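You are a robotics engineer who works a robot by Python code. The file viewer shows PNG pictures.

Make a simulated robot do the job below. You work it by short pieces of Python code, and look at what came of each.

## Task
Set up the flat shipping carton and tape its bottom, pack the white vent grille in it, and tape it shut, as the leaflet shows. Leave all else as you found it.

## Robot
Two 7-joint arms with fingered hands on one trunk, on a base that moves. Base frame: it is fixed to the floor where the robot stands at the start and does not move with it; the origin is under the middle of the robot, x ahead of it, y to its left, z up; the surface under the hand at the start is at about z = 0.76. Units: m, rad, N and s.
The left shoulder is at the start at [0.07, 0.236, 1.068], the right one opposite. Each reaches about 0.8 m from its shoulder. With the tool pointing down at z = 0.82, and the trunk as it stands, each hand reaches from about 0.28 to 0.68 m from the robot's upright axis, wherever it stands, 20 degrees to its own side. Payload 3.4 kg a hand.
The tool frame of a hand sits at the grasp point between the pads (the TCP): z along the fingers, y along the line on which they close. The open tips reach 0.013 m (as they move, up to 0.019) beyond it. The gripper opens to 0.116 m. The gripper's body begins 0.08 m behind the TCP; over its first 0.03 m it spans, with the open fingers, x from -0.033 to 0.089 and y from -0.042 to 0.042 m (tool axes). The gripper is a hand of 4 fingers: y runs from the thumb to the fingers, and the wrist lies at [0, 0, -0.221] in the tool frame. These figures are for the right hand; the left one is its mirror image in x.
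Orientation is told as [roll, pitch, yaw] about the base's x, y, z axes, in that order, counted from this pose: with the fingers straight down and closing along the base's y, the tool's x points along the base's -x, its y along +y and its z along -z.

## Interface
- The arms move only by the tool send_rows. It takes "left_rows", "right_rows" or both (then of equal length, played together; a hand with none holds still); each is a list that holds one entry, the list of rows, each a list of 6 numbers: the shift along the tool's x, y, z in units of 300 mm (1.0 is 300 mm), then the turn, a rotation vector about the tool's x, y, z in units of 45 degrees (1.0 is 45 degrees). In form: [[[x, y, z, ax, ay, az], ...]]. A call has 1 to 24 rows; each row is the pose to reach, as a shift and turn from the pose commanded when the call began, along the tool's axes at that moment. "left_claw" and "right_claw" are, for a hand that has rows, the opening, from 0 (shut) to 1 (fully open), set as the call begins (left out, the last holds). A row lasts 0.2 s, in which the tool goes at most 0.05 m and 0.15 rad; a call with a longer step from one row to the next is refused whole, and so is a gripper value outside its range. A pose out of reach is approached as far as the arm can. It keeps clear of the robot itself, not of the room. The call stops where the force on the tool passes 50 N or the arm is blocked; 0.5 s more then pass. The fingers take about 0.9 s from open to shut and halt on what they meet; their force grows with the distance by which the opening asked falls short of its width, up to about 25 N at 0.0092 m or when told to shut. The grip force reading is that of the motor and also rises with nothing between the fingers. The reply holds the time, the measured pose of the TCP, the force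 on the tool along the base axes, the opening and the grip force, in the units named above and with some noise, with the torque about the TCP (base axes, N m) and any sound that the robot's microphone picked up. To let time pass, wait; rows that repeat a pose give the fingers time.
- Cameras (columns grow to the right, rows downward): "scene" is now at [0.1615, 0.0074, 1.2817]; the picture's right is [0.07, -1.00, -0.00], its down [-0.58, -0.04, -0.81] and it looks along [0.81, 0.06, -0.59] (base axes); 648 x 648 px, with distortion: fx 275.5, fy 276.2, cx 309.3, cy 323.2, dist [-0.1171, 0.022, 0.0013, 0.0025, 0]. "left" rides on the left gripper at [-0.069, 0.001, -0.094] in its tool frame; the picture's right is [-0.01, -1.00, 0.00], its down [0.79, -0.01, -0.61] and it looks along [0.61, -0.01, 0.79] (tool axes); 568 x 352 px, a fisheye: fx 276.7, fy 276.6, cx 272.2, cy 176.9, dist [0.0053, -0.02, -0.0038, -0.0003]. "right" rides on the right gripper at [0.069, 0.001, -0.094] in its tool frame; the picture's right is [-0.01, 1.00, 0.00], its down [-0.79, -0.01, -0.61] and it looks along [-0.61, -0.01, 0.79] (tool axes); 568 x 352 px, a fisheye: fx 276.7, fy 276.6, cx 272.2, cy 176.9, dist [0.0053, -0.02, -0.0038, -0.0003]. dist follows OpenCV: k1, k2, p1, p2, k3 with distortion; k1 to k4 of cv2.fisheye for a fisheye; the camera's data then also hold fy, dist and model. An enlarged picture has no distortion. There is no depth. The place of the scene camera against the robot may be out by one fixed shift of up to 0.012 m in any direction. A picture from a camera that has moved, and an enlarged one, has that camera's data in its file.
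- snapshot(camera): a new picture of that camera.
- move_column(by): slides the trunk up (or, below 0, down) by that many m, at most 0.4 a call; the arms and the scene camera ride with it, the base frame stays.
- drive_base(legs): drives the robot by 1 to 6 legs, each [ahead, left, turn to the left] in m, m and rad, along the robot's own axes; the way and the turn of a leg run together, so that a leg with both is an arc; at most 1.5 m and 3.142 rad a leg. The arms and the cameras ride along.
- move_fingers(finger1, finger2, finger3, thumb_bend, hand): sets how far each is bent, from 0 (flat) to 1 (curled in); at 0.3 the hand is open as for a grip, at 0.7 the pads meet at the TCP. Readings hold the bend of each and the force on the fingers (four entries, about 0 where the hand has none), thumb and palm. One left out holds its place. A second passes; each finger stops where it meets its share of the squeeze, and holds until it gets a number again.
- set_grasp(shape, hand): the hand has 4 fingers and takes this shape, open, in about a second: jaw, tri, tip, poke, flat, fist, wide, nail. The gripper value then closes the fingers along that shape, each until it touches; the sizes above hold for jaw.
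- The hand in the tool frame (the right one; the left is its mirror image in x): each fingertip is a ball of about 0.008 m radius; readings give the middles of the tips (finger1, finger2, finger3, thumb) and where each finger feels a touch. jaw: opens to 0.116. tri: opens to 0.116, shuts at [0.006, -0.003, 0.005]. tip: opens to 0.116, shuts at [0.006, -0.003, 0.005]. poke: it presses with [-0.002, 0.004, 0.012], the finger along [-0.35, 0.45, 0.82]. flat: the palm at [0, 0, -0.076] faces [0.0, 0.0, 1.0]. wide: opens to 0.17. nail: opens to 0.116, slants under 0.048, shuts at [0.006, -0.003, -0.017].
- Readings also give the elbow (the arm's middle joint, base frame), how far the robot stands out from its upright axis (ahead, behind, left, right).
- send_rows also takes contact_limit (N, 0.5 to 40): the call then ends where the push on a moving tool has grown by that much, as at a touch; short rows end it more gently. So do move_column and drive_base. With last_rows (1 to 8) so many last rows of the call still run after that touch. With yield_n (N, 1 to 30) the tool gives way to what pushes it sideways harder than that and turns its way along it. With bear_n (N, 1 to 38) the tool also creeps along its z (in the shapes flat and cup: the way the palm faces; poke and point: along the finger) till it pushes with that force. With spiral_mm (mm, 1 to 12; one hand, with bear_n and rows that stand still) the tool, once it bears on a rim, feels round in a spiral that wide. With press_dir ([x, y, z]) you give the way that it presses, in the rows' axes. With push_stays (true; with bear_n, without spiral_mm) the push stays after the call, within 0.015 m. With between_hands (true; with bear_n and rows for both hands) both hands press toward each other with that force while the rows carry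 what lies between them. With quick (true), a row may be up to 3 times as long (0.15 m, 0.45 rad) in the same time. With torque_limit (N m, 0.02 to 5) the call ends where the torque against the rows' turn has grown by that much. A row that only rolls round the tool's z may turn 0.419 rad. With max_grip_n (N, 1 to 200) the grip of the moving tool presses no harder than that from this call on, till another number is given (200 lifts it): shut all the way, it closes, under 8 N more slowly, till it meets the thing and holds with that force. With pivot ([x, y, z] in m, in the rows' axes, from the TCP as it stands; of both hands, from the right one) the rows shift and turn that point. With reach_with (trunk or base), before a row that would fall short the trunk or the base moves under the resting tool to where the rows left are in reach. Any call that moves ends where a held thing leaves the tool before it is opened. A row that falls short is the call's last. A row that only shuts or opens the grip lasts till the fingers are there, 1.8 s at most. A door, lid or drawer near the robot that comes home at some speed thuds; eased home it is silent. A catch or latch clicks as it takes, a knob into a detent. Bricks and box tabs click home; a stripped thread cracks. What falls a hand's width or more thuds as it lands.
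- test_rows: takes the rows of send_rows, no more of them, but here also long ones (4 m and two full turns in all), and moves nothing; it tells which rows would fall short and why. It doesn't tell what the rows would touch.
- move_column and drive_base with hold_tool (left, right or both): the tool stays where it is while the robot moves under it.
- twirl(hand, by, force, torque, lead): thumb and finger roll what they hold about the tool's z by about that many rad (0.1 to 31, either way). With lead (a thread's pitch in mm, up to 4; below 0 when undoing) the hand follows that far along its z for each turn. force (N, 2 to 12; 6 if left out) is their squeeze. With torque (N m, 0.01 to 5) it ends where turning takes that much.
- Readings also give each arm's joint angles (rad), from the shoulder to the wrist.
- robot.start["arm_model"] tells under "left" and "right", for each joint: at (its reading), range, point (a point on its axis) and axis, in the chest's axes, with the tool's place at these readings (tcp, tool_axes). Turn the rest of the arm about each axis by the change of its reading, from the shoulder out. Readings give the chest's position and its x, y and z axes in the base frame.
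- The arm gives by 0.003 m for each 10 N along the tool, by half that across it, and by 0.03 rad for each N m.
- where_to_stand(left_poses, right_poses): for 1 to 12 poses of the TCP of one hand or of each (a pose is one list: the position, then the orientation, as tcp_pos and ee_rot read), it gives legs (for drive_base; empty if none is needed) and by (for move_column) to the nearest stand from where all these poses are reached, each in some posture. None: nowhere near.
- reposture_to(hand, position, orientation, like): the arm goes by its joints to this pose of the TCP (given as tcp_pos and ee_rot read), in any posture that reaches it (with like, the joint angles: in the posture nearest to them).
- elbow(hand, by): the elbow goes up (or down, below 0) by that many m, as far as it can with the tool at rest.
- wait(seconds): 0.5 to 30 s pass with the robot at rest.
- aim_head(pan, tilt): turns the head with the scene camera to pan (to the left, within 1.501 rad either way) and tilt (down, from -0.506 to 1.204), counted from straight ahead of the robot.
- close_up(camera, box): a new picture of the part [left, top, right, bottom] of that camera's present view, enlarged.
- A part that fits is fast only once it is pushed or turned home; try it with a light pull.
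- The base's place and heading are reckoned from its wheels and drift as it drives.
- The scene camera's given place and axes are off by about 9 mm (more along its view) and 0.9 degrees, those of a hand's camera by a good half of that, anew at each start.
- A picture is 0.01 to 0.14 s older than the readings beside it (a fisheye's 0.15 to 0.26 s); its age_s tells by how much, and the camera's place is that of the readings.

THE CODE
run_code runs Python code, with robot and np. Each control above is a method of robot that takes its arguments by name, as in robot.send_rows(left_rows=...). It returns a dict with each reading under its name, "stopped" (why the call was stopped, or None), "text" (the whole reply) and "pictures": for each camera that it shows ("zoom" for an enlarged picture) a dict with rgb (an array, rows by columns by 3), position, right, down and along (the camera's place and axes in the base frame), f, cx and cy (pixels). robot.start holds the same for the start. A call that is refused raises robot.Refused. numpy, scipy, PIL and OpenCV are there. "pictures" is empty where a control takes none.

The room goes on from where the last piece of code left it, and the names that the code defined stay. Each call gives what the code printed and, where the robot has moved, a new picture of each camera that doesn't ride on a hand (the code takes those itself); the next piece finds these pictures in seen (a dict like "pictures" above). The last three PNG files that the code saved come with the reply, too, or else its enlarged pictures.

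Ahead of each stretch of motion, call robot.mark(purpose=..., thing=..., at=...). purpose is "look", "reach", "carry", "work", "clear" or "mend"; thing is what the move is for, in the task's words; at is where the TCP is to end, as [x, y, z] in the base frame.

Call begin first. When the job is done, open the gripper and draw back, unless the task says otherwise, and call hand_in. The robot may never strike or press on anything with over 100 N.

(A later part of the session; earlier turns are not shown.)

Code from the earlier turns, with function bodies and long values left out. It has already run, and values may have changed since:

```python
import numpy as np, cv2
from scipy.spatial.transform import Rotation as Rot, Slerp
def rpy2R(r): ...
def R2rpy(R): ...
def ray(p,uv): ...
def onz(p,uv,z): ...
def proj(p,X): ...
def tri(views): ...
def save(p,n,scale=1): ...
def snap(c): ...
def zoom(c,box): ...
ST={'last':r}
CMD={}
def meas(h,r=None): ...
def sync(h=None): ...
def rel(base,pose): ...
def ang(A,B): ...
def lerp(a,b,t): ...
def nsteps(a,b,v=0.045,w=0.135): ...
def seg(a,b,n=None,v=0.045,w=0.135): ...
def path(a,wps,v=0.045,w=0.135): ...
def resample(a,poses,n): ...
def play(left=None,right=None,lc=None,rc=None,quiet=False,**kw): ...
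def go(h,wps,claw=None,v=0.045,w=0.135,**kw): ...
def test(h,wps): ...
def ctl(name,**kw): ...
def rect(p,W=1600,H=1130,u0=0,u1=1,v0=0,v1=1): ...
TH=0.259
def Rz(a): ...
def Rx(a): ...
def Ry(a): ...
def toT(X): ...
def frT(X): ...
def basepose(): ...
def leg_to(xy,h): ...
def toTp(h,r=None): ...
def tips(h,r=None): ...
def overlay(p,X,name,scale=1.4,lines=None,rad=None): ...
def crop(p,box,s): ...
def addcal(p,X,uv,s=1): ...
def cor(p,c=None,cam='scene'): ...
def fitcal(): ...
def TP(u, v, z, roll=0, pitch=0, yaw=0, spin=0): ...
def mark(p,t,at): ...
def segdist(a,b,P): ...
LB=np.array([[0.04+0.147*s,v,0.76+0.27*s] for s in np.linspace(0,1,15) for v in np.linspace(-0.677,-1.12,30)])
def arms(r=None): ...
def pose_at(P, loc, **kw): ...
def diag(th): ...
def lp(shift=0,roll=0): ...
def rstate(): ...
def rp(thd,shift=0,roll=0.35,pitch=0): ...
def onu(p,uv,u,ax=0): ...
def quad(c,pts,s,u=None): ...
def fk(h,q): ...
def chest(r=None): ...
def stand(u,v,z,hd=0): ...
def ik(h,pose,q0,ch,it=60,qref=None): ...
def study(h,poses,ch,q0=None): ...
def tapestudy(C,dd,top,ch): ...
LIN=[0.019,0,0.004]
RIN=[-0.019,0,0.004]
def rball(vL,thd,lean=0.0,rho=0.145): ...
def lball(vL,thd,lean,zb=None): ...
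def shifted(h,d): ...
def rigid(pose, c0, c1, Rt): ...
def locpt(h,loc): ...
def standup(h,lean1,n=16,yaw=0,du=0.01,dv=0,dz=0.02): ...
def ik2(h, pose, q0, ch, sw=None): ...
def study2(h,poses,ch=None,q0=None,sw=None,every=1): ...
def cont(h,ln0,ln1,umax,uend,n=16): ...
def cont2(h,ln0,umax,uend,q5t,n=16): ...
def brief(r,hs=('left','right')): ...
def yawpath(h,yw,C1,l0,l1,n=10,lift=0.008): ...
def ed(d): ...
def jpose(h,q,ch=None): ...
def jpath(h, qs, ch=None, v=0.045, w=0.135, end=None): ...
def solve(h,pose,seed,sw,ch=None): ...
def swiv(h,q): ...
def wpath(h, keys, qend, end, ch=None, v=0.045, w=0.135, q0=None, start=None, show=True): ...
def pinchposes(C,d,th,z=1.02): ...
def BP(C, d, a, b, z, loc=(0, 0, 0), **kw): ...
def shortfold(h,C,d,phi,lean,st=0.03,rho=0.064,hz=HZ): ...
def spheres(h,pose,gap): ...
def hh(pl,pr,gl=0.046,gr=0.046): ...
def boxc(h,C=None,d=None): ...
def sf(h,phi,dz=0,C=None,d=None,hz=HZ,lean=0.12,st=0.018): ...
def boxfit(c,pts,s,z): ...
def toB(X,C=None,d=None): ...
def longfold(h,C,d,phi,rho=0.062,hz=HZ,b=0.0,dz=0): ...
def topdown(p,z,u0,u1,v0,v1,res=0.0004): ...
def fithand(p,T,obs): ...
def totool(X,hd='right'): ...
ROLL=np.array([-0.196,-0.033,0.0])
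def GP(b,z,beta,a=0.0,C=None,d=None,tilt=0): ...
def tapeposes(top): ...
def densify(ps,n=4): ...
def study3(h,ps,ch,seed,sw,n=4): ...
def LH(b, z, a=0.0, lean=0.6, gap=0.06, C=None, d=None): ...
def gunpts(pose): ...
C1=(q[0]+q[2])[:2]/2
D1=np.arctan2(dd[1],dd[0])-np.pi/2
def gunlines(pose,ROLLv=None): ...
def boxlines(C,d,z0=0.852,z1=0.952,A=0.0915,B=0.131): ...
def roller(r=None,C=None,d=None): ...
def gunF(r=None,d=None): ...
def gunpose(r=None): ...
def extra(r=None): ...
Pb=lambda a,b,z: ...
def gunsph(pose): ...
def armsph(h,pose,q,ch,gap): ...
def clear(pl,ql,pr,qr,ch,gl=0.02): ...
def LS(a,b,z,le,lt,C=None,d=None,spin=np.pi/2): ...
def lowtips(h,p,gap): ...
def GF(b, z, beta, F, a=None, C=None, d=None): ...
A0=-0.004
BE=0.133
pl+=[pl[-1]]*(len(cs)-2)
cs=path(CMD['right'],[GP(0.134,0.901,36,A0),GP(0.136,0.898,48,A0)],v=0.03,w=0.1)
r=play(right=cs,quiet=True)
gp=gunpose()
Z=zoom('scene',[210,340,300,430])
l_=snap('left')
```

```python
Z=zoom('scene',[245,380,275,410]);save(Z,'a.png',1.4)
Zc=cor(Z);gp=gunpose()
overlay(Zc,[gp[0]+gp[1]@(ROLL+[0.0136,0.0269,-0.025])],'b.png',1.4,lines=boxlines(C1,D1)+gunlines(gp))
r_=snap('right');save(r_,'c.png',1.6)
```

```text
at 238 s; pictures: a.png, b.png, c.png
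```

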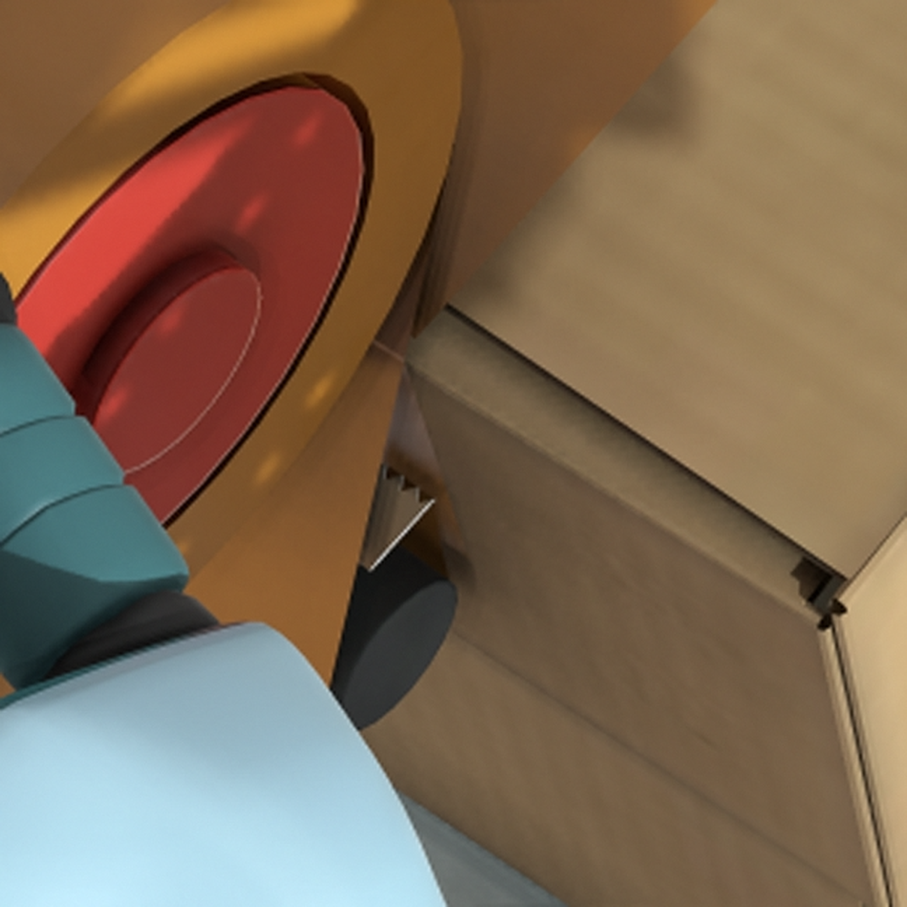

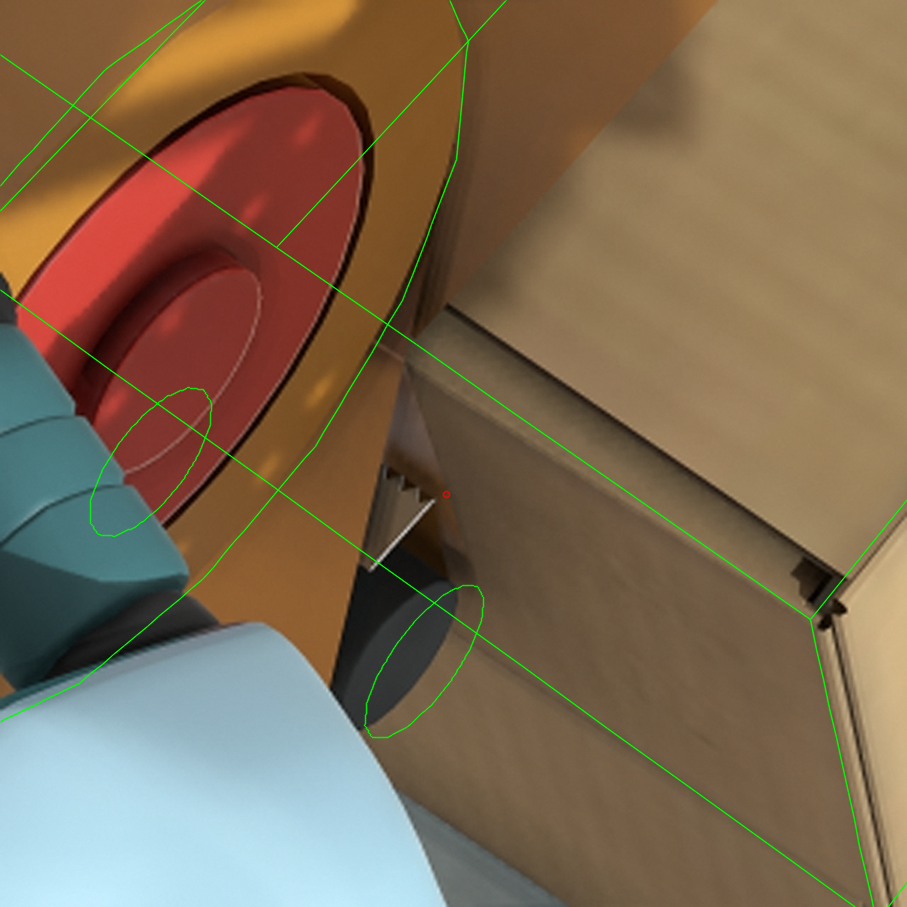

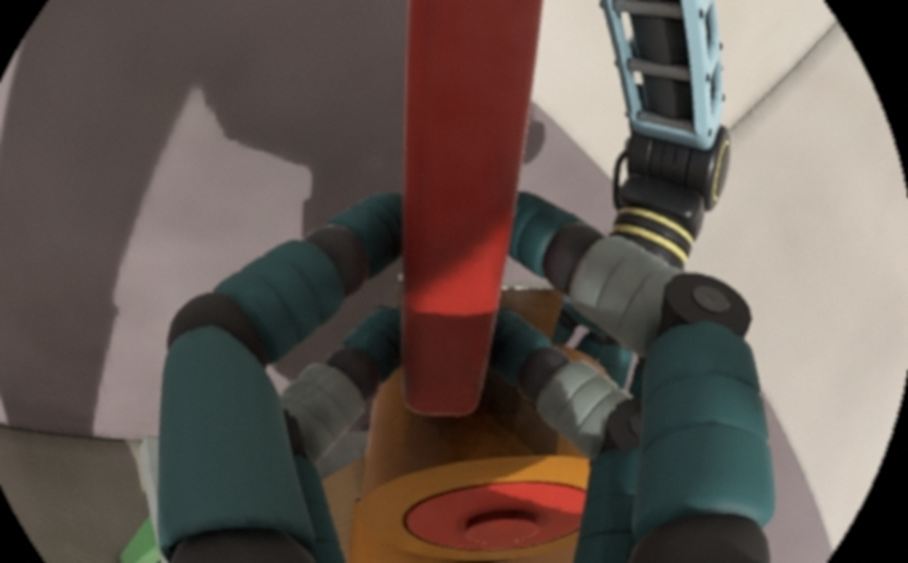

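```python
cs=path(CMD['right'],[GP(0.137,0.901,61,A0)],v=0.03,w=0.07)
r=play(right=cs,quiet=True);gunF();print(r['stopped'],r['right_joint angles']);extra();gp=gunpose();print(toB(toT(gp[0]+gp[1]@ROLL)))
Z=zoom('scene',[240,375,280,415]);save(Z,'a.png',1.4)
l_=snap('left');save(l_,'b.png',1.6)
```

```text
roller [-0.0026  0.1427  0.904 ] F(e,t,z) [-0.1  6.8  4.1] T(e,t,z) [ 0.81 -0.03  0.04] | left F [-0.4 -1.4 18.7] ff [24.5, 19.5, 31.0, 0.0, 19.6] tips y [ 0.0149  0.0125 -0.0198 -0.0159]
None [0.922, 0.171, -1.864, 1.634, 2.042, 0.668, 0.012]
[[-0.0026  0.161   0.8987]]
at 239 s; pictures: scene, a.png, b.png
```

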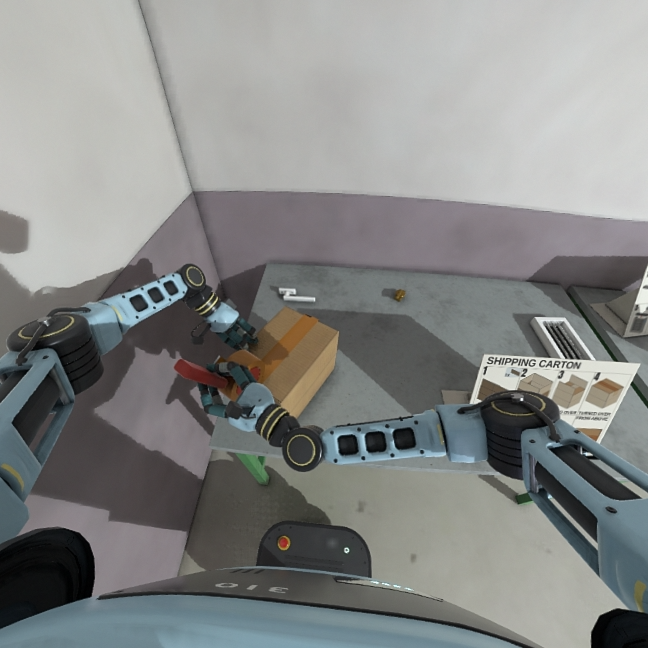

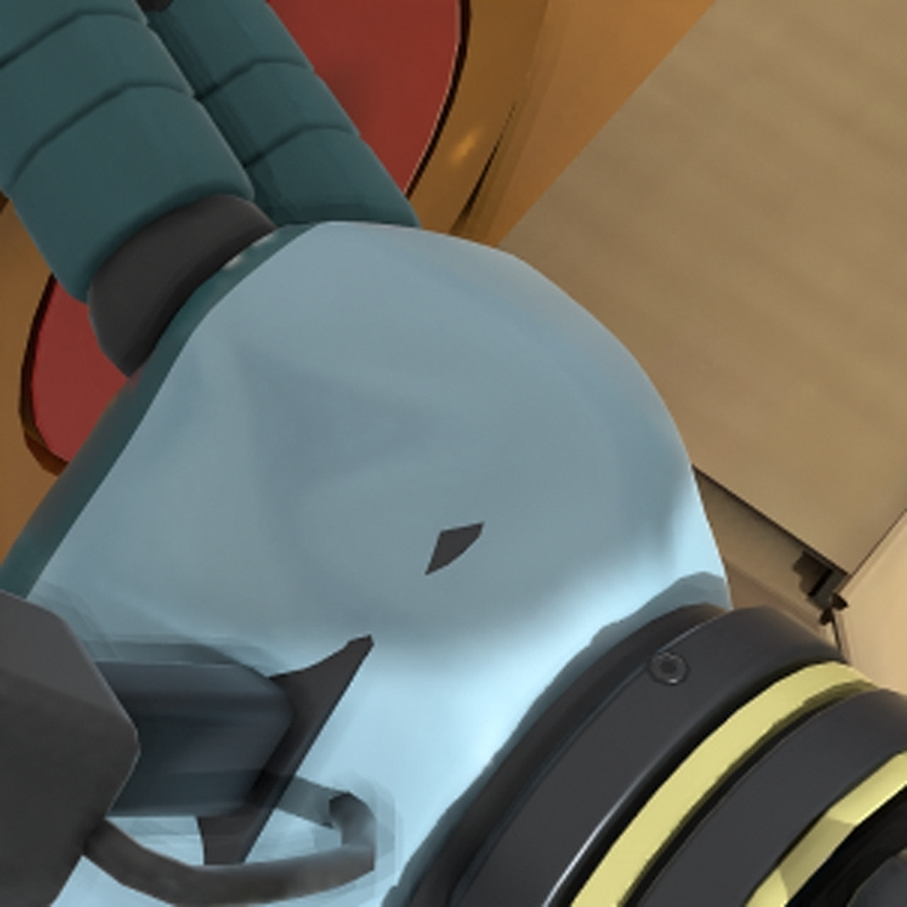

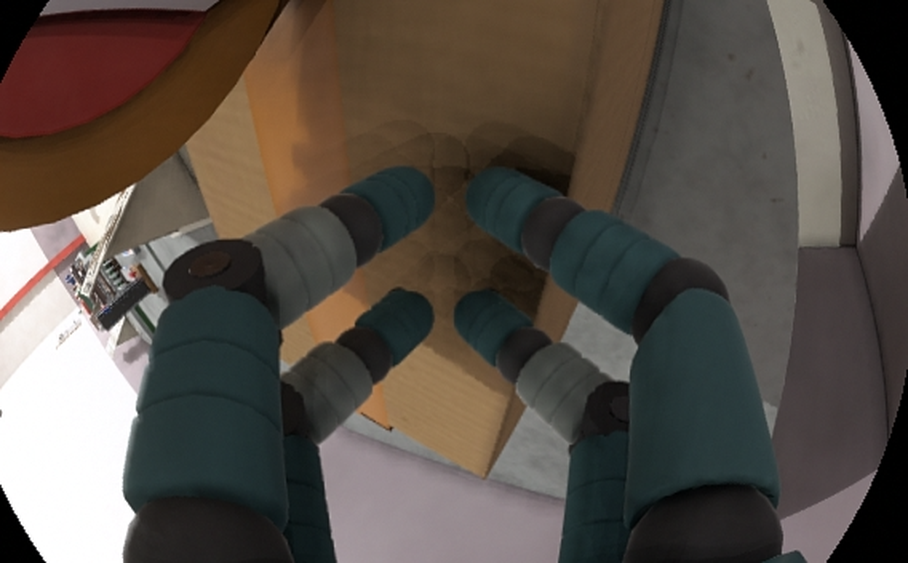

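```python
mark('clear','tape gun off the carton',GP(0.165,0.897,42,A0)[0])
cs=path(CMD['right'],[GP(0.152,0.899,56,A0),GP(0.165,0.897,42,A0)],v=0.03,w=0.1)
r=play(right=cs,quiet=True);gunF();print(r['stopped'],r['right_joint angles']);extra();gp=gunpose();print(toB(toT(gp[0]+gp[1]@ROLL)))
Z=zoom('scene',[232,372,282,422]);save(Z,'a.png',1.4)
```

```text
roller [-0.0036  0.1638  0.8983] F(e,t,z) [-0.4 -0.6 -0.7] T(e,t,z) [ 0.3  -0.03 -0.02] | left F [ 1.2  0.2 20.2] ff [21.5, 22.8, 26.3, 0.0, 20.9] tips y [ 0.0149  0.0126 -0.0184 -0.017 ]
None [0.812, -0.028, -2.0, 1.506, 2.042, 0.852, -0.384]
[[-0.0035  0.1735  0.8908]]
at 241 s; pictures: scene, a.png
```

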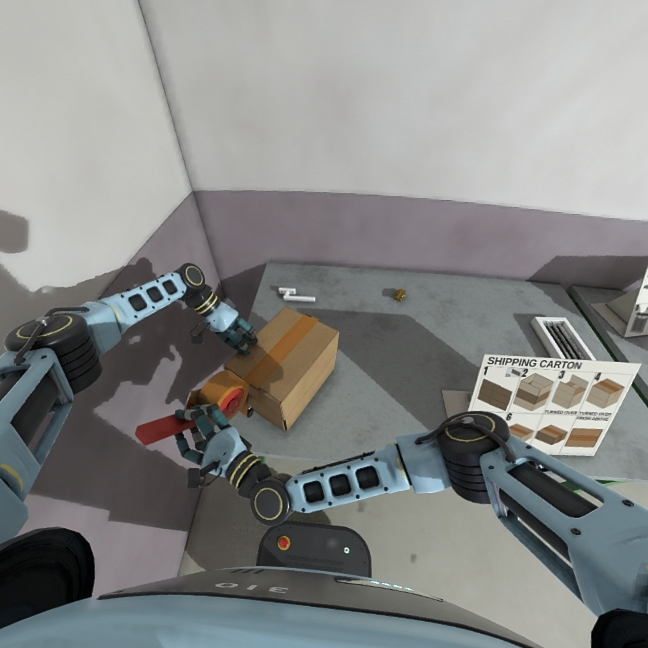

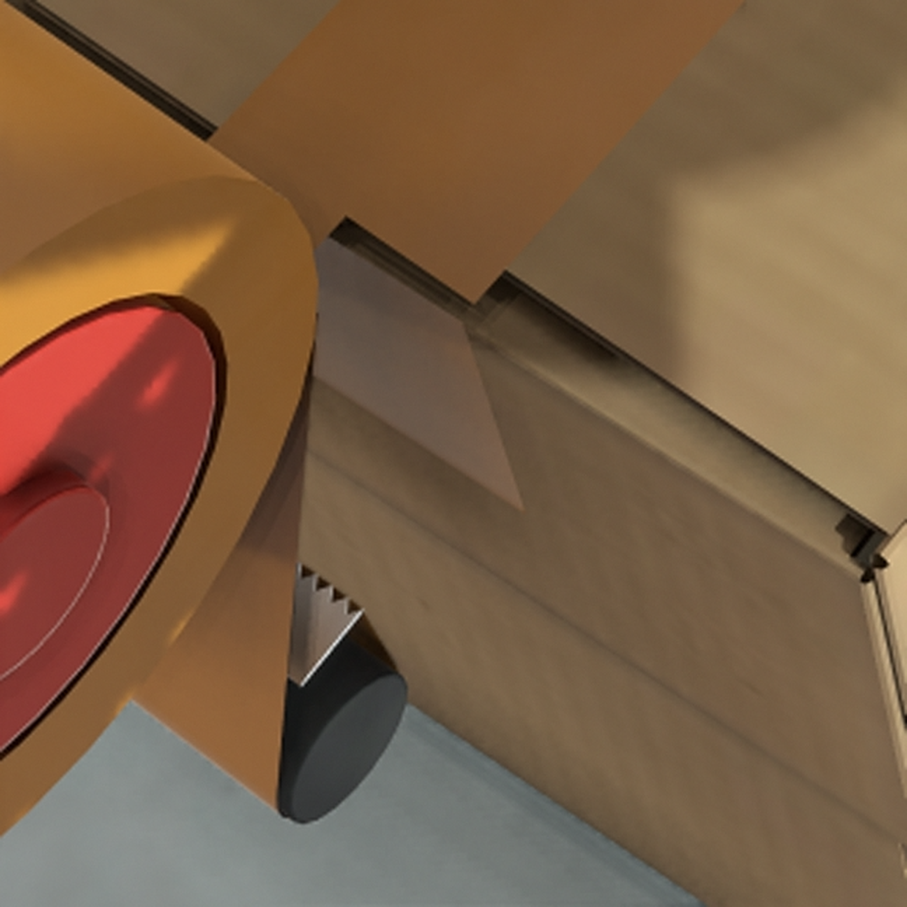

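```python
print(LB,LIN,RIN)
Zc=cor(Z)
e,t=ed(D1)
def onplane(c,px,P0,n):
    # table-frame plane
    a=toT(onz(c,np.array(px,float),0.0));o=toT(c['position']);d=a-o;k=((P0-o)@n)/(d@n);return o+d*k[:,None]
print(toB(onplane(Zc,np.array([[465,320],[523,512],[560,625],[870,580]])/1.4,np.array([C1[0],C1[1],0])+0.1325*t,t)))
s=snap('scene');sc=cor(s)
print(toT(onz(sc,np.array([[443,391],[456,451],[284,292],[314,299],[399,295]]),0.765)))
```

```text
[[ 0.04   -0.677   0.76  ]
 [ 0.04   -0.6923  0.76  ]
 [ 0.04   -0.7076  0.76  ]
 ...
 [ 0.187  -1.0894  1.03  ]
 [ 0.187  -1.1047  1.03  ]
 [ 0.187  -1.12    1.03  ]] [0.019, 0, 0.004] [-0.019, 0, 0.004]
[[-0.0241  0.1325  0.9504]
 [-0.0226  0.1325  0.8885]
 [-0.0225  0.1325  0.8488]
 [-0.0963  0.1325  0.9587]]
[[ 0.2309 -0.6868  0.765 ]
 [ 0.0449 -0.6903  0.765 ]
 [ 0.6333 -0.1111  0.765 ]
 [ 0.6031 -0.2404  0.765 ]
 [ 0.662  -0.5907  0.765 ]]
at 241 s; pictures: none, as the robot has not moved
```

```python
YT=0.036
def FL(h,Cc,d,beta,s=0.0,off=0.0,sg=1):
    e,t=ed(d);be=np.radians(beta);Cc=np.array(Cc,float);xr=np.cos(be)*t+np.sin(be)*np.array([0,0,1.]);y=np.cross(e,xr)
    if h=='right':
        R=np.array([xr,y,e]).T;P=Cc-e*(0.0915+0.0135+off);piv=Cc-e*(0.0915+0.009+off)+t*YT*np.sign(-s)
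    else:
        R=np.array([-xr,y,-e]).T;P=Cc+e*(0.0915+0.0135+off);piv=Cc+e*(0.0915+0.009+off)+t*YT*np.sign(s)
    P=piv+Rz(s)@(P-piv);R=Rz(s)@R
    return frT(P),Rz(TH)@R
def flipkeys(sg,s0,Cm=(0.235,-0.27),dm=90,C2=None,d2=61,s2=None,n=6):
    C2=C1 if C2 is None else C2;s2=s0 if s2 is None else s2
    K=[([*C1,0.886],D1,-90,s0),([*C1,0.92],D1,-90,s0),([*Cm,0.975],np.radians(dm),-90,0)]
    K+=[([*Cm,0.975],np.radians(dm),-90+sg*180*k/n,0) for k in range(1,n+1)]
    K+=[([*C2,0.87],np.radians(d2),-90+sg*180,s2),([*C2,0.828],np.radians(d2),-90+sg*180,s2)]
    return K
def allsol(h,pose,ch,sw):
    out=[]
    for seed in ([0.8,0.5,-1,1.3,0,1,0],[0.8,0.5,-1,1.3,2,1,0],[0.8,0.5,-1,1.3,-2,1,0],[0.8,0.5,-1,1.3,0,-1,0],[0.8,0.5,-1,1.3,2,-1,0],[0.8,0.5,-1,1.3,-2,-1,0]):
        q,e_,_,el,w=ik2(h,pose,seed,ch,sw);q[4:]=(q[4:]+np.pi)%(2*np.pi)-np.pi
        if not any(np.abs(q-o).max()<0.05 for o in out): out.append(q);print(h,'err %.3f'%e_,np.round(q,2),np.round(el,2),np.round(w,2))
    return out
ch=stand(-0.2,-0.33,1.17,0)
K=flipkeys(1,0.55)
sl=allsol('left',FL('left',*K[0]),ch,0.8);sr=allsol('right',FL('right',*K[0][:3]),ch,0.8)
for sg in (1,-1):
    K=flipkeys(sg,0.55)
    for q in sl: study3('left',[FL('left',*k) for k in K],ch,q,0.8);print()
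study3('right',[FL('right',*k[:3]) for k in flipkeys(1,0.55)],ch,sr[0],0.8)
```

```text
[ 0.271 -0.082  0.92 ] err 0.000 sw 0.80 q [ 0.35  0.67 -0.17  1.1  -0.9   1.69 -0.11] el [-0.03  0.07  0.98] wr [0.26 0.14 0.92] dL 0.608
l 11 tcp [ 0.235 -0.165  0.975] err 0.000 sw 0.80 q [ 0.17  0.69 -0.14  1.6  -0.88  1.44  0.11] el [-0.07  0.08  0.96] wr [0.23 0.06 0.97] dL 0.517
l 15 tcp [ 0.235 -0.165  0.975] err 0.000 sw 0.80 q [ 0.17  0.69 -0.14  1.6  -0.88  1.44  0.63] el [-0.07  0.08  0.96] wr [0.23 0.06 0.97] dL 0.517
l 19 tcp [ 0.235 -0.165  0.975] err 0.000 sw 0.80 q [ 0.17  0.69 -0.14  1.6  -0.88  1.44  1.15] el [-0.07  0.08  0.96] wr [0.23 0.06 0.98] dL 0.517
l 23 tcp [ 0.235 -0.165  0.975] err 0.000 sw 0.80 q [ 0.17  0.69 -0.14  1.6  -0.88  1.44  1.68] el [-0.07  0.08  0.96] wr [0.23 0.06 0.98] dL 0.517
l 27 tcp [ 0.235 -0.165  0.975] err 0.000 sw 0.80 q [ 0.17  0.69 -0.14  1.6  -0.88  1.44  2.2 ] el [-0.07  0.08  0.96] wr [0.24 0.06 0.98] dL 0.517
l 31 tcp [ 0.235 -0.165  0.975] err 0.000 sw 0.80 q [ 0.17  0.69 -0.14  1.6  -0.88  1.44  2.73] el [-0.07  0.08  0.96] wr [0.24 0.06 0.98] dL 0.517
l 35 tcp [ 0.235 -0.165  0.975] err 0.000 sw 0.80 q [ 0.17  0.69 -0.14  1.6  -0.88  1.44  3.25] el [-0.07  0.08  0.96] wr [0.24 0.06 0.98] dL 0.517
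l 39 tcp [ 0.271 -0.082  0.87 ] err 0.000 sw 0.80 q [ 0.42  0.6  -0.24  0.87 -0.95  1.75  2.86] el [-0.01  0.06  0.97] wr [0.26 0.14 0.87] dL 0.614
l 43 tcp [ 0.271 -0.082  0.828] err 0.000 sw 0.80 q [ 0.56  0.53 -0.33  0.53 -1.01  1.83  2.67] el [0.02 0.04 0.98] wr [0.26 0.14 0.83] dL 0.619

l 3 tcp [ 0.271 -0.082  0.886] err 0.000 sw 0.80 q [ 0.39  0.63 -0.21  0.96  2.21 -1.73  2.92] el [-0.02  0.06  0.97] wr [0.26 0.14 0.89] dL 0.612
l 7 tcp [ 0.271 -0.082  0.92 ] err 0.000 sw 0.80 q [ 0.35  0.67 -0.17  1.1   2.24 -1.69  3.03] el [-0.03  0.07  0.98] wr [0.26 0.14 0.92] dL 0.608
l 11 tcp [ 0.235 -0.165  0.975] err 0.000 sw 0.80 q [ 0.17  0.69 -0.14  1.6   2.26 -1.44  3.25] el [-0.07  0.08  0.96] wr [0.23 0.06 0.97] dL 0.517
l 15 tcp [ 0.235 -0.165  0.975] err 0.000 sw 0.80 q [ 0.17  0.69 -0.14  1.6   2.26 -1.44  3.77] el [-0.07  0.08  0.96] wr [0.23 0.06 0.97] dL 0.517
l 19 tcp [ 0.235 -0.165  0.975] err 0.000 sw 0.80 q [ 0.17  0.69 -0.14  1.6   2.26 -1.44  4.3 ] el [-0.07  0.08  0.96] wr [0.23 0.06 0.98] dL 0.517
l 23 tcp [ 0.235 -0.165  0.975] err 0.000 sw 0.80 q [ 0.17  0.69 -0.14  1.6   2.26 -1.44  4.82] el [-0.07  0.08  0.96] wr [0.23 0.06 0.98] dL 0.517
l 27 tcp [ 0.235 -0.165  0.975] err 0.000 sw 0.80 q [ 0.17  0.69 -0.14  1.6   2.26 -1.44  5.34] el [-0.07  0.08  0.96] wr [0.23 0.06 0.98] dL 0.517
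l 31 tcp [ 0.235 -0.165  0.975] err 0.000 sw 0.80 q [ 0.17  0.69 -0.14  1.6   2.26 -1.44  5.87] el [-0.07  0.08  0.96] wr [0.23 0.06 0.98] dL 0.517
l 35 tcp [ 0.235 -0.165  0.975] err 0.000 sw 0.80 q [ 0.17  0.69 -0.14  1.6   2.26 -1.44  6.39] el [-0.07  0.08  0.96] wr [0.24 0.06 0.98] dL 0.517
l 39 tcp [ 0.271 -0.082  0.87 ] err 0.000 sw 0.80 q [ 0.42  0.6  -0.24  0.87  2.19 -1.75  6.01] el [-0.01  0.06  0.97] wr [0.26 0.14 0.87] dL 0.614
l 43 tcp [ 0.271 -0.082  0.828] err 0.000 sw 0.80 q [ 0.56  0.53 -0.33  0.54  2.13 -1.83  5.81] el [0.02 0.04 0.98] wr [0.26 0.14 0.83] dL 0.619

l 3 tcp [ 0.271 -0.082  0.886] err 0.000 sw 0.80 q [ 0.39  0.63 -0.21  0.96 -0.93  1.73 -0.22] el [-0.02  0.06  0.97] wr [0.26 0.14 0.89] dL 0.612
l 7 tcp [ 0.271 -0.082  0.92 ] err 0.000 sw 0.80 q [ 0.35  0.67 -0.17  1.1  -0.9   1.69 -0.11] el [-0.03  0.07  0.98] wr [0.26 0.14 0.92] dL 0.608
l 11 tcp [ 0.235 -0.165  0.975] err 0.000 sw 0.80 q [ 0.17  0.69 -0.14  1.6  -0.88  1.44  0.11] el [-0.07  0.08  0.96] wr [0.23 0.06 0.97] dL 0.517
l 15 tcp [ 0.235 -0.165  0.975] err 0.000 sw 0.80 q [ 0.17  0.69 -0.14  1.6  -0.88  1.44 -0.42] el [-0.07  0.08  0.96] wr [0.24 0.06 0.97] dL 0.517
l 19 tcp [ 0.235 -0.165  0.975] err 0.000 sw 0.80 q [ 0.17  0.69 -0.14  1.6  -0.88  1.44 -0.94] el [-0.07  0.08  0.96] wr [0.24 0.06 0.97] dL 0.517
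l 23 tcp [ 0.235 -0.165  0.975] err 0.000 sw 0.80 q [ 0.17  0.69 -0.14  1.6  -0.88  1.44 -1.46] el [-0.07  0.08  0.96] wr [0.24 0.06 0.97] dL 0.517
l 27 tcp [ 0.235 -0.165  0.975] err 0.000 sw 0.80 q [ 0.17  0.69 -0.14  1.6  -0.88  1.44 -1.99] el [-0.07  0.08  0.96] wr [0.24 0.06 0.97] dL 0.517
l 31 tcp [ 0.235 -0.165  0.975] err 0.000 sw 0.80 q [ 0.17  0.69 -0.14  1.6  -0.88  1.44 -2.51] el [-0.07  0.08  0.96] wr [0.24 0.06 0.98] dL 0.517
l 35 tcp [ 0.235 -0.165  0.975] err 0.000 sw 0.80 q [ 0.17  0.69 -0.14  1.6  -0.88  1.44 -3.03] el [-0.07  0.08  0.96] wr [0.24 0.06 0.98] dL 0.517
l 39 tcp [ 0.271 -0.082  0.87 ] err 0.000 sw 0.80 q [ 0.42  0.6  -0.24  0.87 -0.95  1.75 -3.42] el [-0.01  0.06  0.97] wr [0.26 0.14 0.87] dL 0.614
l 43 tcp [ 0.271 -0.082  0.828] err 0.000 sw 0.80 q [ 0.56  0.53 -0.33  0.53 -1.01  1.83 -3.61] el [0.02 0.04 0.98] wr [0.26 0.14 0.83] dL 0.619

l 3 tcp [ 0.271 -0.082  0.886] err 0.000 sw 0.80 q [ 0.39  0.63 -0.21  0.96  2.21 -1.73  2.92] el [-0.02  0.06  0.97] wr [0.26 0.14 0.89] dL 0.612
l 7 tcp [ 0.271 -0.082  0.92 ] err 0.000 sw 0.80 q [ 0.35  0.67 -0.17  1.1   2.24 -1.69  3.03] el [-0.03  0.07  0.98] wr [0.26 0.14 0.92] dL 0.608
l 11 tcp [ 0.235 -0.165  0.975] err 0.000 sw 0.80 q [ 0.17  0.69 -0.14  1.6   2.26 -1.44  3.25] el [-0.07  0.08  0.96] wr [0.23 0.06 0.97] dL 0.517
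l 15 tcp [ 0.235 -0.165  0.975] err 0.000 sw 0.80 q [ 0.17  0.69 -0.14  1.6   2.26 -1.44  2.73] el [-0.07  0.08  0.96] wr [0.23 0.06 0.97] dL 0.517
l 19 tcp [ 0.235 -0.165  0.975] err 0.000 sw 0.80 q [ 0.17  0.69 -0.14  1.6   2.26 -1.44  2.2 ] el [-0.07  0.08  0.96] wr [0.23 0.06 0.97] dL 0.517
l 23 tcp [ 0.235 -0.165  0.975] err 0.000 sw 0.80 q [ 0.17  0.69 -0.14  1.6   2.26 -1.44  1.68] el [-0.07  0.08  0.96] wr [0.24 0.06 0.97] dL 0.517
l 27 tcp [ 0.235 -0.165  0.975] err 0.000 sw 0.80 q [ 0.17  0.69 -0.14  1.6   2.26 -1.44  1.15] el [-0.07  0.08  0.96] wr [0.24 0.06 0.97] dL 0.517
l 31 tcp [ 0.235 -0.165  0.975] err 0.000 sw 0.80 q [ 0.17  0.69 -0.14  1.6   2.26 -1.44  0.63] el [-0.07  0.08  0.96] wr [0.24 0.06 0.98] dL 0.517
l 35 tcp [ 0.235 -0.165  0.975] err 0.000 sw 0.80 q [ 0.17  0.69 -0.14  1.6   2.26 -1.44  0.11] el [-0.07  0.08  0.96] wr [0.24 0.06 0.98] dL 0.517
l 39 tcp [ 0.271 -0.082  0.87 ] err 0.000 sw 0.80 q [ 0.42  0.6  -0.24  0.87  2.19 -1.75 -0.28] el [-0.01  0.06  0.97] wr [0.26 0.14 0.87] dL 0.614
l 43 tcp [ 0.271 -0.082  0.828] err 0.000 sw 0.80 q [ 0.56  0.53 -0.33  0.54  2.13 -1.83 -0.47] el [0.02 0.04 0.98] wr [0.26 0.14 0.83] dL 0.619

r 3 tcp [ 0.167 -0.285  0.886] err 0.000 sw 0.80 q [ 0.08  0.73 -1.    2.03  0.31  0.14 -1.43] el [-0.1  -0.73  0.95] wr [ 0.06 -0.48  0.89] dL 0.147
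r 7 tcp [ 0.167 -0.285  0.92 ] err 0.000 sw 0.80 q [ 0.09  0.76 -0.97  2.14  0.47  0.04 -1.56] el [-0.1  -0.74  0.96] wr [ 0.06 -0.48  0.92] dL 0.153
r 11 tcp [ 0.235 -0.375  0.975] err 0.000 sw 0.80 q [ 0.28  0.63 -0.46  1.73 -0.94  1.11  0.14] el [-0.04 -0.72  0.96] wr [ 0.23 -0.6   0.97] dL 0.042
r 15 tcp [ 0.235 -0.375  0.975] err 0.000 sw 0.80 q [ 0.28  0.63 -0.46  1.73 -0.94  1.11  0.66] el [-0.04 -0.72  0.96] wr [ 0.23 -0.6   0.97] dL 0.042
r 19 tcp [ 0.235 -0.375  0.975] err 0.000 sw 0.80 q [ 0.28  0.63 -0.46  1.73 -0.94  1.11  1.19] el [-0.04 -0.72  0.96] wr [ 0.23 -0.6   0.97] dL 0.042
r 23 tcp [ 0.235 -0.375  0.975] err 0.000 sw 0.80 q [ 0.28  0.63 -0.46  1.73 -0.94  1.11  1.71] el [-0.04 -0.72  0.96] wr [ 0.23 -0.6   0.97] dL 0.042
r 27 tcp [ 0.235 -0.375  0.975] err 0.000 sw 0.80 q [ 0.28  0.63 -0.46  1.73 -0.94  1.11  2.23] el [-0.04 -0.72  0.96] wr [ 0.23 -0.6   0.97] dL 0.042
r 31 tcp [ 0.235 -0.375  0.975] err 0.000 sw 0.80 q [ 0.28  0.63 -0.46  1.73 -0.94  1.11  2.76] el [-0.04 -0.72  0.96] wr [ 0.23 -0.6   0.97] dL 0.042
r 35 tcp [ 0.235 -0.375  0.975] err 0.000 sw 0.80 q [ 0.28  0.63 -0.46  1.73 -0.94  1.11  3.28] el [-0.04 -0.72  0.96] wr [ 0.24 -0.6   0.97] dL 0.041
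r 39 tcp [ 0.167 -0.285  0.87 ] err 0.000 sw 0.80 q [ 0.08  0.71 -1.02  1.97  0.29  0.18  1.71] el [-0.1  -0.73  0.95] wr [ 0.06 -0.48  0.87] dL 0.145
r 43 tcp [ 0.167 -0.285  0.828] err 0.000 sw 0.80 q [ 0.09  0.66 -1.06  1.81  0.24  0.3   1.73] el [-0.1  -0.71  0.94] wr [ 0.06 -0.48  0.83] dL 0.138
at 241 s; pictures: none, as the robot has not moved
```

```python
YT=0.030
B0={'left':-50,'right':-115}
def FL(h,Cc,d,phi,s=0.0,off=0.0):
    e,t=ed(d);be=np.radians(B0[h]+phi);Cc=np.array(Cc,float);xr=np.cos(be)*t+np.sin(be)*np.array([0,0,1.]);y=np.cross(e,xr)
    if h=='right': return frT(Cc-e*(0.0915+0.0135+off)),Rz(TH)@np.array([xr,y,e]).T
    R=np.array([-xr,y,-e]).T;P=Cc+e*(0.0915+0.0135+off)
    n=y*np.sign(y@t);piv=Cc+e*(0.0915+0.009+off)+n*YT;Rs=Rot.from_rotvec(np.cross(e,n)*s).as_matrix()
    return frT(piv+Rs@(P-piv)),Rz(TH)@Rs@R
def flipkeys(s0=0.6,Cm=(0.235,-0.225,1.0),dm=86,n=6):
    K=[([*C1,0.890],D1,0,s0),([*C1,0.925],D1,0,s0),(Cm,np.radians(dm),0,0)]
    K+=[(Cm,np.radians(dm),180*k/n,0) for k in range(1,n+1)]
    K+=[([*C1,0.87],D1,180,s0),([*C1,0.824],D1,180,s0)]
    return K
K=flipkeys()
for z,swl,swr in ((1.2,1.0,1.1),):
    ch=stand(-0.2,-0.32,z,0)
    study3('left',[FL('left',*k) for k in K],ch,[0.4,0.63,-0.2,1,2.2,-1.7,-2.7],swl)
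    study3('right',[FL('right',*k) for k in K],ch,[0.4,0.7,-1.2,2,0.9,0.4,-2.5],swr)
PARK=TP(0.30,-0.50,0.790,spin=-0.3)
print(toT(PARK[0]+PARK[1]@ROLL))
allsol('right',PARK,ch,1.1);arms()
```

```text
l 3 tcp [ 0.271 -0.085  0.895] err 0.000 sw 1.00 q [ 0.44  0.78 -0.41  1.19  2.06 -1.55 -2.65] el [-0.02  0.1   1.03] wr [0.28 0.12 0.98] dL 0.609
l 7 tcp [ 0.271 -0.085  0.93 ] err 0.000 sw 1.00 q [ 0.44  0.83 -0.38  1.29  2.09 -1.55 -2.56] el [-0.03  0.11  1.04] wr [0.28 0.12 1.01] dL 0.605
l 11 tcp [ 0.242 -0.12   1.   ] err 0.000 sw 1.00 q [ 0.32  0.83 -0.34  1.41  2.44 -1.53 -2.47] el [-0.05  0.11  1.03] wr [0.26 0.1  1.  ] dL 0.560
l 15 tcp [ 0.242 -0.12   1.   ] err 0.000 sw 1.00 q [ 0.32  0.83 -0.34  1.41  2.44 -1.53 -1.95] el [-0.05  0.11  1.03] wr [0.26 0.1  1.  ] dL 0.560
l 19 tcp [ 0.242 -0.12   1.   ] err 0.000 sw 1.00 q [ 0.32  0.83 -0.34  1.41  2.44 -1.53 -1.42] el [-0.05  0.11  1.03] wr [0.26 0.1  1.  ] dL 0.560
l 23 tcp [ 0.242 -0.12   1.   ] err 0.000 sw 1.00 q [ 0.33  0.83 -0.34  1.41  2.44 -1.53 -0.9 ] el [-0.05  0.11  1.03] wr [0.26 0.1  1.  ] dL 0.560
l 27 tcp [ 0.242 -0.12   1.   ] err 0.000 sw 1.00 q [ 0.33  0.83 -0.34  1.41  2.44 -1.53 -0.38] el [-0.05  0.11  1.03] wr [0.26 0.1  1.  ] dL 0.560
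l 31 tcp [ 0.242 -0.12   1.   ] err 0.000 sw 1.00 q [ 0.33  0.83 -0.34  1.41  2.44 -1.53  0.15] el [-0.05  0.11  1.03] wr [0.26 0.1  1.  ] dL 0.560
l 35 tcp [ 0.242 -0.12   1.   ] err 0.000 sw 1.00 q [ 0.33  0.83 -0.34  1.41  2.44 -1.53  0.67] el [-0.05  0.11  1.03] wr [0.26 0.1  1.  ] dL 0.560
l 39 tcp [ 0.271 -0.085  0.875] err 0.000 sw 1.00 q [ 0.45  0.75 -0.44  1.12  2.05 -1.55  0.44] el [-0.02  0.09  1.02] wr [0.28 0.12 0.96] dL 0.611
l 43 tcp [ 0.271 -0.085  0.829] err 0.000 sw 1.00 q [ 0.49  0.68 -0.5   0.92  2.02 -1.56  0.29] el [-0.01  0.08  1.02] wr [0.28 0.12 0.91] dL 0.616
r 3 tcp [ 0.167 -0.285  0.89 ] err 0.000 sw 1.10 q [ 0.36  0.82 -1.35  1.94  0.98  0.35 -2.41] el [-0.05 -0.74  1.01] wr [ 0.06 -0.48  0.89] dL 0.141
r 7 tcp [ 0.167 -0.285  0.925] err 0.000 sw 1.10 q [ 0.38  0.87 -1.32  2.07  1.19  0.28 -2.59] el [-0.05 -0.75  1.02] wr [ 0.06 -0.48  0.93] dL 0.148
r 11 tcp [ 0.228 -0.33   1.   ] err 0.000 sw 1.10 q [ 0.47  0.82 -0.86  1.82 -0.65  0.75 -0.49] el [-0.02 -0.74  1.03] wr [ 0.21 -0.55  1.  ] dL 0.072
r 15 tcp [ 0.228 -0.33   1.   ] err 0.000 sw 1.10 q [ 0.47  0.82 -0.86  1.82 -0.65  0.75  0.04] el [-0.02 -0.74  1.03] wr [ 0.21 -0.55  1.  ] dL 0.072
r 19 tcp [ 0.228 -0.33   1.   ] err 0.000 sw 1.10 q [ 0.47  0.82 -0.86  1.82 -0.65  0.75  0.56] el [-0.02 -0.74  1.03] wr [ 0.21 -0.55  1.  ] dL 0.072
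r 23 tcp [ 0.228 -0.33   1.   ] err 0.000 sw 1.10 q [ 0.47  0.82 -0.86  1.82 -0.65  0.75  1.08] el [-0.02 -0.74  1.03] wr [ 0.21 -0.55  1.  ] dL 0.072
r 27 tcp [ 0.228 -0.33   1.   ] err 0.000 sw 1.10 q [ 0.47  0.82 -0.86  1.82 -0.65  0.75  1.61] el [-0.02 -0.74  1.03] wr [ 0.21 -0.55  1.  ] dL 0.072
r 31 tcp [ 0.228 -0.33   1.   ] err 0.000 sw 1.10 q [ 0.47  0.82 -0.86  1.82 -0.65  0.75  2.13] el [-0.02 -0.74  1.03] wr [ 0.21 -0.55  1.  ] dL 0.072
r 35 tcp [ 0.228 -0.33   1.   ] err 0.000 sw 1.10 q [ 0.47  0.82 -0.86  1.82 -0.65  0.75  2.65] el [-0.02 -0.74  1.03] wr [ 0.21 -0.55  1.  ] dL 0.072
r 39 tcp [ 0.167 -0.285  0.87 ] err 0.000 sw 1.10 q [ 0.35  0.78 -1.36  1.87  0.88  0.39  0.81] el [-0.05 -0.73  1.  ] wr [ 0.06 -0.48  0.87] dL 0.138
r 43 tcp [ 0.167 -0.285  0.824] err 0.000 sw 1.10 q [ 0.33  0.7  -1.39  1.67  0.72  0.49  0.94] el [-0.05 -0.71  0.99] wr [ 0.06 -0.48  0.82] dL 0.131
[ 0.4775 -0.5894  0.79  ]
right err 0.000 [ 0.82  0.56 -1.07  1.42  0.96 -1.52 -0.56] [ 0.06 -0.68  1.04] [ 0.3  -0.5   1.01]
right err 0.000 [-2.32  2.58  2.07  1.42  0.96 -1.52 -0.56] [ 0.06 -0.68  1.04] [ 0.3  -0.5   1.01]
right err 0.000 [ 0.82  0.56 -1.07  1.42 -2.18  1.52  2.58] [ 0.06 -0.68  1.04] [ 0.3  -0.5   1.01]
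  left tcp [ 0.2021 -0.1012  0.975 ] wrist [0.2257 0.0163 1.1607] elbow [-0.0549  0.0433  1.2801] leaflet d 0.577 q [1.185, 0.593, -1.58, 0.787, 2.107, -1.25, -2.04]
  right tcp [-0.035  -0.0568  1.0538] wrist [-0.1434 -0.2494  1.0534] elbow [-0.0862 -0.527   1.1733] leaflet d 0.343 q [0.812, -0.028, -2.0, 1.506, 2.042, 0.852, -0.384]
at 241 s; pictures: none, as the robot has not moved
```

```python
ch=chest();print(toT(ch[0]))
STF=np.array([-0.2,-0.32,1.23]);dS=STF-toT(ch[0]);print(dS)
PARK=TP(0.31,-0.485,0.790,spin=-0.3)
sh=lambda p,d:(p[0]+Rz(TH)@np.array(d,float),p[1])
c2=stand(*STF,0.008)
for sw in (0.8,1.0,1.2): study2('right',[PARK],c2,[0.82,0.56,-1.07,1.42,0.96,-1.52,-0.56],sw)
Rend=sh(PARK,-dS+[0,0,0.075]);Lend=sh(FL('left',[*C1,0.89],D1,0,0.6,0.035),-dS+[0,0,0.075])
qe=solve('right',Rend,[0.82,0.56,-1.07,1.42,0.96,-1.52,-0.56],1.0)
pr=wpath('right',[([-0.02,-0.10,1.13],0.05),([0.06,-0.30,1.13],0.5)],qe,Rend)
pl=path(CMD['left'],[shifted('left',[0.0,0.01,0.05]),Lend]);print(len(pl),toT(Lend[0]))
def boxdist(S,r,C=None,d=None,z0=0.76,z1=0.957):
    B=toB(toT(S),C,d);q=np.c_[np.abs(B[:,0])-0.093,np.abs(B[:,1])-0.134,np.maximum(B[:,2]-z1,z0-B[:,2])]
    return round(float((np.linalg.norm(np.maximum(q,0),axis=1)+np.minimum(q.max(1),0)-r).min()),3)
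n=len(pr);pl2=resample(CMD['left'],pl,n)
ql=np.array(ST['last']['left_joint angles'])
for a,b in zip(pl2,pr):
    G,rg=gunsph(b);A,ra=spheres('left',a,0.04);ql,e_,_,el,w=ik2('left',a,ql,ch)
    print(boxdist(G,rg),boxdist(A,ra),round((np.linalg.norm(A[:,None]-G[None],axis=2)-ra[:,None]-rg[None]).min(),3),np.round(ql,2),np.round(el,2),np.round(w,2))
```

```text
[-0.3463 -0.3235  1.368 ]
[ 0.1463  0.0035 -0.138 ]
r 0 tcp [ 0.31  -0.485  0.79 ] err 0.000 sw 0.80 q [ 0.66  0.38 -0.81  1.28  0.7  -1.56 -0.69] el [ 0.05 -0.63  1.04] wr [ 0.31 -0.48  1.01] dL 0.103
r 0 tcp [ 0.31  -0.485  0.79 ] err 0.000 sw 1.00 q [ 0.76  0.45 -1.01  1.28  0.86 -1.48 -0.61] el [ 0.06 -0.65  1.06] wr [ 0.31 -0.48  1.01] dL 0.093
r 0 tcp [ 0.31  -0.485  0.79 ] err 0.000 sw 1.20 q [ 0.89  0.51 -1.22  1.28  1.02 -1.39 -0.55] el [ 0.07 -0.66  1.08] wr [ 0.31 -0.48  1.01] dL 0.086
right solve err 0.000 [ 0.84  0.52 -0.96  1.45  0.93 -1.66 -0.55] el [-0.08 -0.67  1.22] wr [ 0.16 -0.49  1.22]
r [-0.028 -0.079  1.091] dir [0.46 0.89 0.05] q [ 0.85  0.1  -1.93  1.68  2.01  0.79 -0.39] el [-0.08 -0.56  1.18] wr [-0.13 -0.27  1.08] dL 0.327
r [-0.02 -0.1   1.13] dir [0.43 0.9  0.1 ] q [ 0.88  0.22 -1.86  1.82  1.99  0.73 -0.39] el [-0.07 -0.59  1.19] wr [-0.12 -0.3   1.11] dL 0.316
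r [ 0.02 -0.2   1.13] dir [ 0.31  0.95 -0.02] q [ 0.71  0.65 -1.5   2.01  1.74  0.16 -0.43] el [-0.12 -0.7   1.19] wr [-0.05 -0.41  1.14] dL 0.326
r [ 0.06 -0.3   1.13] dir [ 0.28  0.92 -0.28] q [ 0.44  0.87 -0.95  2.13  1.49 -0.4  -0.47] el [-0.18 -0.75  1.2 ] wr [-0.   -0.5   1.19] dL 0.303
r [ 0.112 -0.394  1.066] dir [ 0.24  0.62 -0.74] q [ 0.51  0.82 -0.79  1.99  1.21 -1.03 -0.51] el [-0.16 -0.74  1.2 ] wr [ 0.06 -0.53  1.23] dL 0.264
r [ 0.164 -0.488  1.003] dir [-0.  0. -1.] q [ 0.84  0.52 -0.96  1.45  0.93 -1.66 -0.55] el [-0.08 -0.67  1.22] wr [ 0.16 -0.49  1.22] dL 0.189
19 rows every row is in reach
right 
9 [ 0.1421 -0.0574  1.108 ]
0.006 -0.01 0.054 [ 1.18  0.59 -1.58  0.78  2.11 -1.24 -2.05] [-0.06  0.04  1.28] [0.22 0.02 1.16]
-0.004 -0.003 0.051 [ 1.2   0.62 -1.58  0.82  2.11 -1.25 -2.03] [-0.06  0.05  1.28] [0.22 0.02 1.17]
0.008 0.009 0.047 [ 1.22  0.64 -1.58  0.86  2.1  -1.26 -2.  ] [-0.06  0.06  1.29] [0.22 0.02 1.18]
0.021 0.021 0.069 [ 1.25  0.67 -1.59  0.9   2.11 -1.27 -1.98] [-0.06  0.06  1.29] [0.22 0.02 1.2 ]
0.036 0.028 0.1 [ 1.25  0.71 -1.58  0.94  2.13 -1.26 -2.02] [-0.07  0.07  1.3 ] [0.22 0.03 1.2 ]
0.052 0.033 0.132 [ 1.24  0.76 -1.57  0.99  2.17 -1.25 -2.07] [-0.08  0.08  1.3 ] [0.21 0.04 1.2 ]
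0.07 0.039 0.161 [ 1.23  0.8  -1.56  1.03  2.21 -1.24 -2.12] [-0.08  0.09  1.3 ] [0.2  0.05 1.2 ]
0.093 0.044 0.185 [ 1.22  0.84 -1.55  1.06  2.25 -1.23 -2.18] [-0.09  0.1   1.3 ] [0.2  0.06 1.2 ]
0.1 0.05 0.195 [ 1.21  0.87 -1.54  1.08  2.29 -1.23 -2.24] [-0.1   0.11  1.3 ] [0.19 0.07 1.2 ]
0.106 0.055 0.2 [ 1.2   0.9  -1.52  1.1   2.33 -1.23 -2.3 ] [-0.1   0.11  1.3 ] [0.18 0.08 1.2 ]
0.114 0.061 0.21 [ 1.19  0.93 -1.51  1.12  2.37 -1.24 -2.36] [-0.11  0.12  1.3 ] [0.18 0.09 1.2 ]
0.122 0.067 0.225 [ 1.17  0.95 -1.5   1.13  2.41 -1.25 -2.43] [-0.11  0.12  1.3 ] [0.17 0.1  1.2 ]
0.126 0.073 0.241 [ 1.16  0.97 -1.48  1.14  2.45 -1.26 -2.49] [-0.12  0.12  1.3 ] [0.17 0.11 1.2 ]
0.126 0.079 0.26 [ 1.14  0.99 -1.46  1.14  2.49 -1.28 -2.55] [-0.12  0.13  1.3 ] [0.16 0.11 1.2 ]
0.117 0.085 0.283 [ 1.12  1.01 -1.45  1.14  2.53 -1.3  -2.61] [-0.13  0.13  1.3 ] [0.16 0.12 1.2 ]
0.105 0.091 0.308 [ 1.11  1.02 -1.43  1.14  2.57 -1.33 -2.67] [-0.13  0.13  1.3 ] [0.16 0.13 1.2 ]
0.096 0.097 0.334 [ 1.09  1.03 -1.42  1.13  2.61 -1.35 -2.73] [-0.13  0.13  1.3 ] [0.15 0.14 1.19]
0.095 0.104 0.356 [ 1.07  1.04 -1.4   1.12  2.65 -1.38 -2.79] [-0.14  0.14  1.29] [0.15 0.14 1.19]
0.101 0.11 0.379 [ 1.06  1.04 -1.39  1.11  2.68 -1.42 -2.85] [-0.14  0.14  1.29] [0.15 0.15 1.19]
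at 241 s; pictures: scene
```

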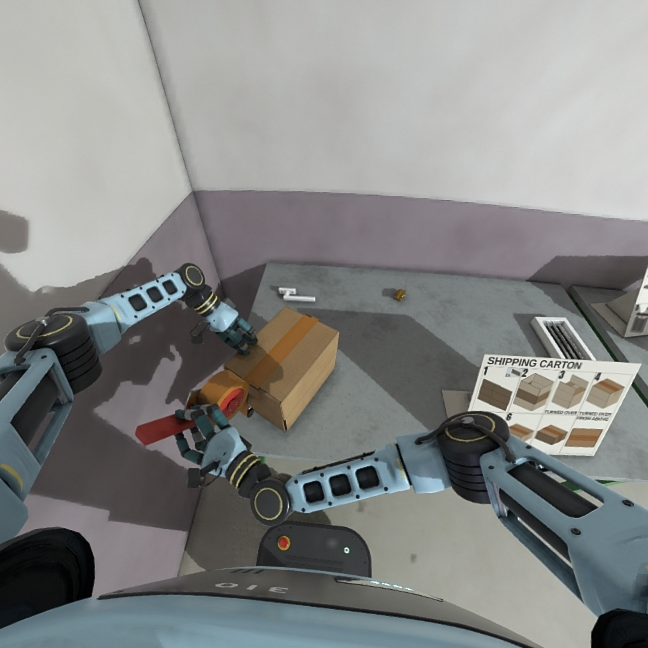

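```python
B0={'left':-45,'right':-115}
Lend=sh(FL('left',[*C1,0.89],D1,0,0.6,0.035),-dS+[0,0,0.075])
pr=wpath('right',[([-0.048,-0.065,1.135],0.03),([0.05,-0.30,1.135],0.5)],qe,Rend,show=False)
pl=path(CMD['left'],[shifted('left',[0.0,0.01,0.05])],v=0.02);pl+=seg(pl[-1],Lend,len(pr)-len(pl))
print([boxdist(*gunsph(b)) for b in pr]);print(test('right',pr)[:60],test('left',pl)[:60])
mark('carry','lay the tape gun aside',PARK[0])
r=play(left=pl,right=pr,lc=0.38,quiet=True);print(r['stopped']);arms()
if not r['stopped']:
    r=ctl('drive_base',legs=[leg_to(frT(STF),basepose()[2])]);print(r['stopped']);
    r=ctl('move_column',by=float(STF[2]-chest()[0][2]));print(r['stopped']);sync();arms();print(toT(chest()[0]))
    r_=snap('right');save(r_,'a.png',1.5);l_=snap('left');save(l_,'b.png',1.5)
```

```text
[0.026, 0.033, 0.013, 0.024, 0.037, 0.052, 0.07, 0.093, 0.104, 0.11, 0.116, 0.124, 0.129, 0.128, 0.121, 0.107, 0.097, 0.096, 0.101]
every row is in reach
right fingertips at the last pose, as  every row is in reach
left fingertips at the last pose, as n
None
  left tcp [ 0.1442 -0.0569  1.1136] wrist [0.1547 0.1457 1.2012] elbow [-0.1397  0.136   1.2905] leaflet d 0.627 q [0.97, 1.047, -1.203, 1.15, 2.548, -1.454, -2.693]
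  right tcp [ 0.1641 -0.4883  1.0035] wrist [ 0.1641 -0.4869  1.2245] elbow [-0.0742 -0.6807  1.2234] leaflet d 0.189 q [0.873, 0.552, -1.028, 1.489, 0.976, -1.635, -0.506]
None
None
  left tcp [ 0.2895 -0.053   0.9745] wrist [0.3002 0.1496 1.0621] elbow [0.0007 0.1431 1.1509] leaflet d 0.635 q [0.965, 1.044, -1.192, 1.147, 2.541, -1.456, -2.691]
  right tcp [ 0.3103 -0.4839  0.8647] wrist [ 0.3106 -0.4824  1.0857] elbow [ 0.0663 -0.6779  1.0796] leaflet d 0.091 q [0.873, 0.548, -1.025, 1.487, 0.974, -1.639, -0.508]
[-0.1969 -0.3186  1.2304]
at 251 s; pictures: scene, a.png, b.png
```

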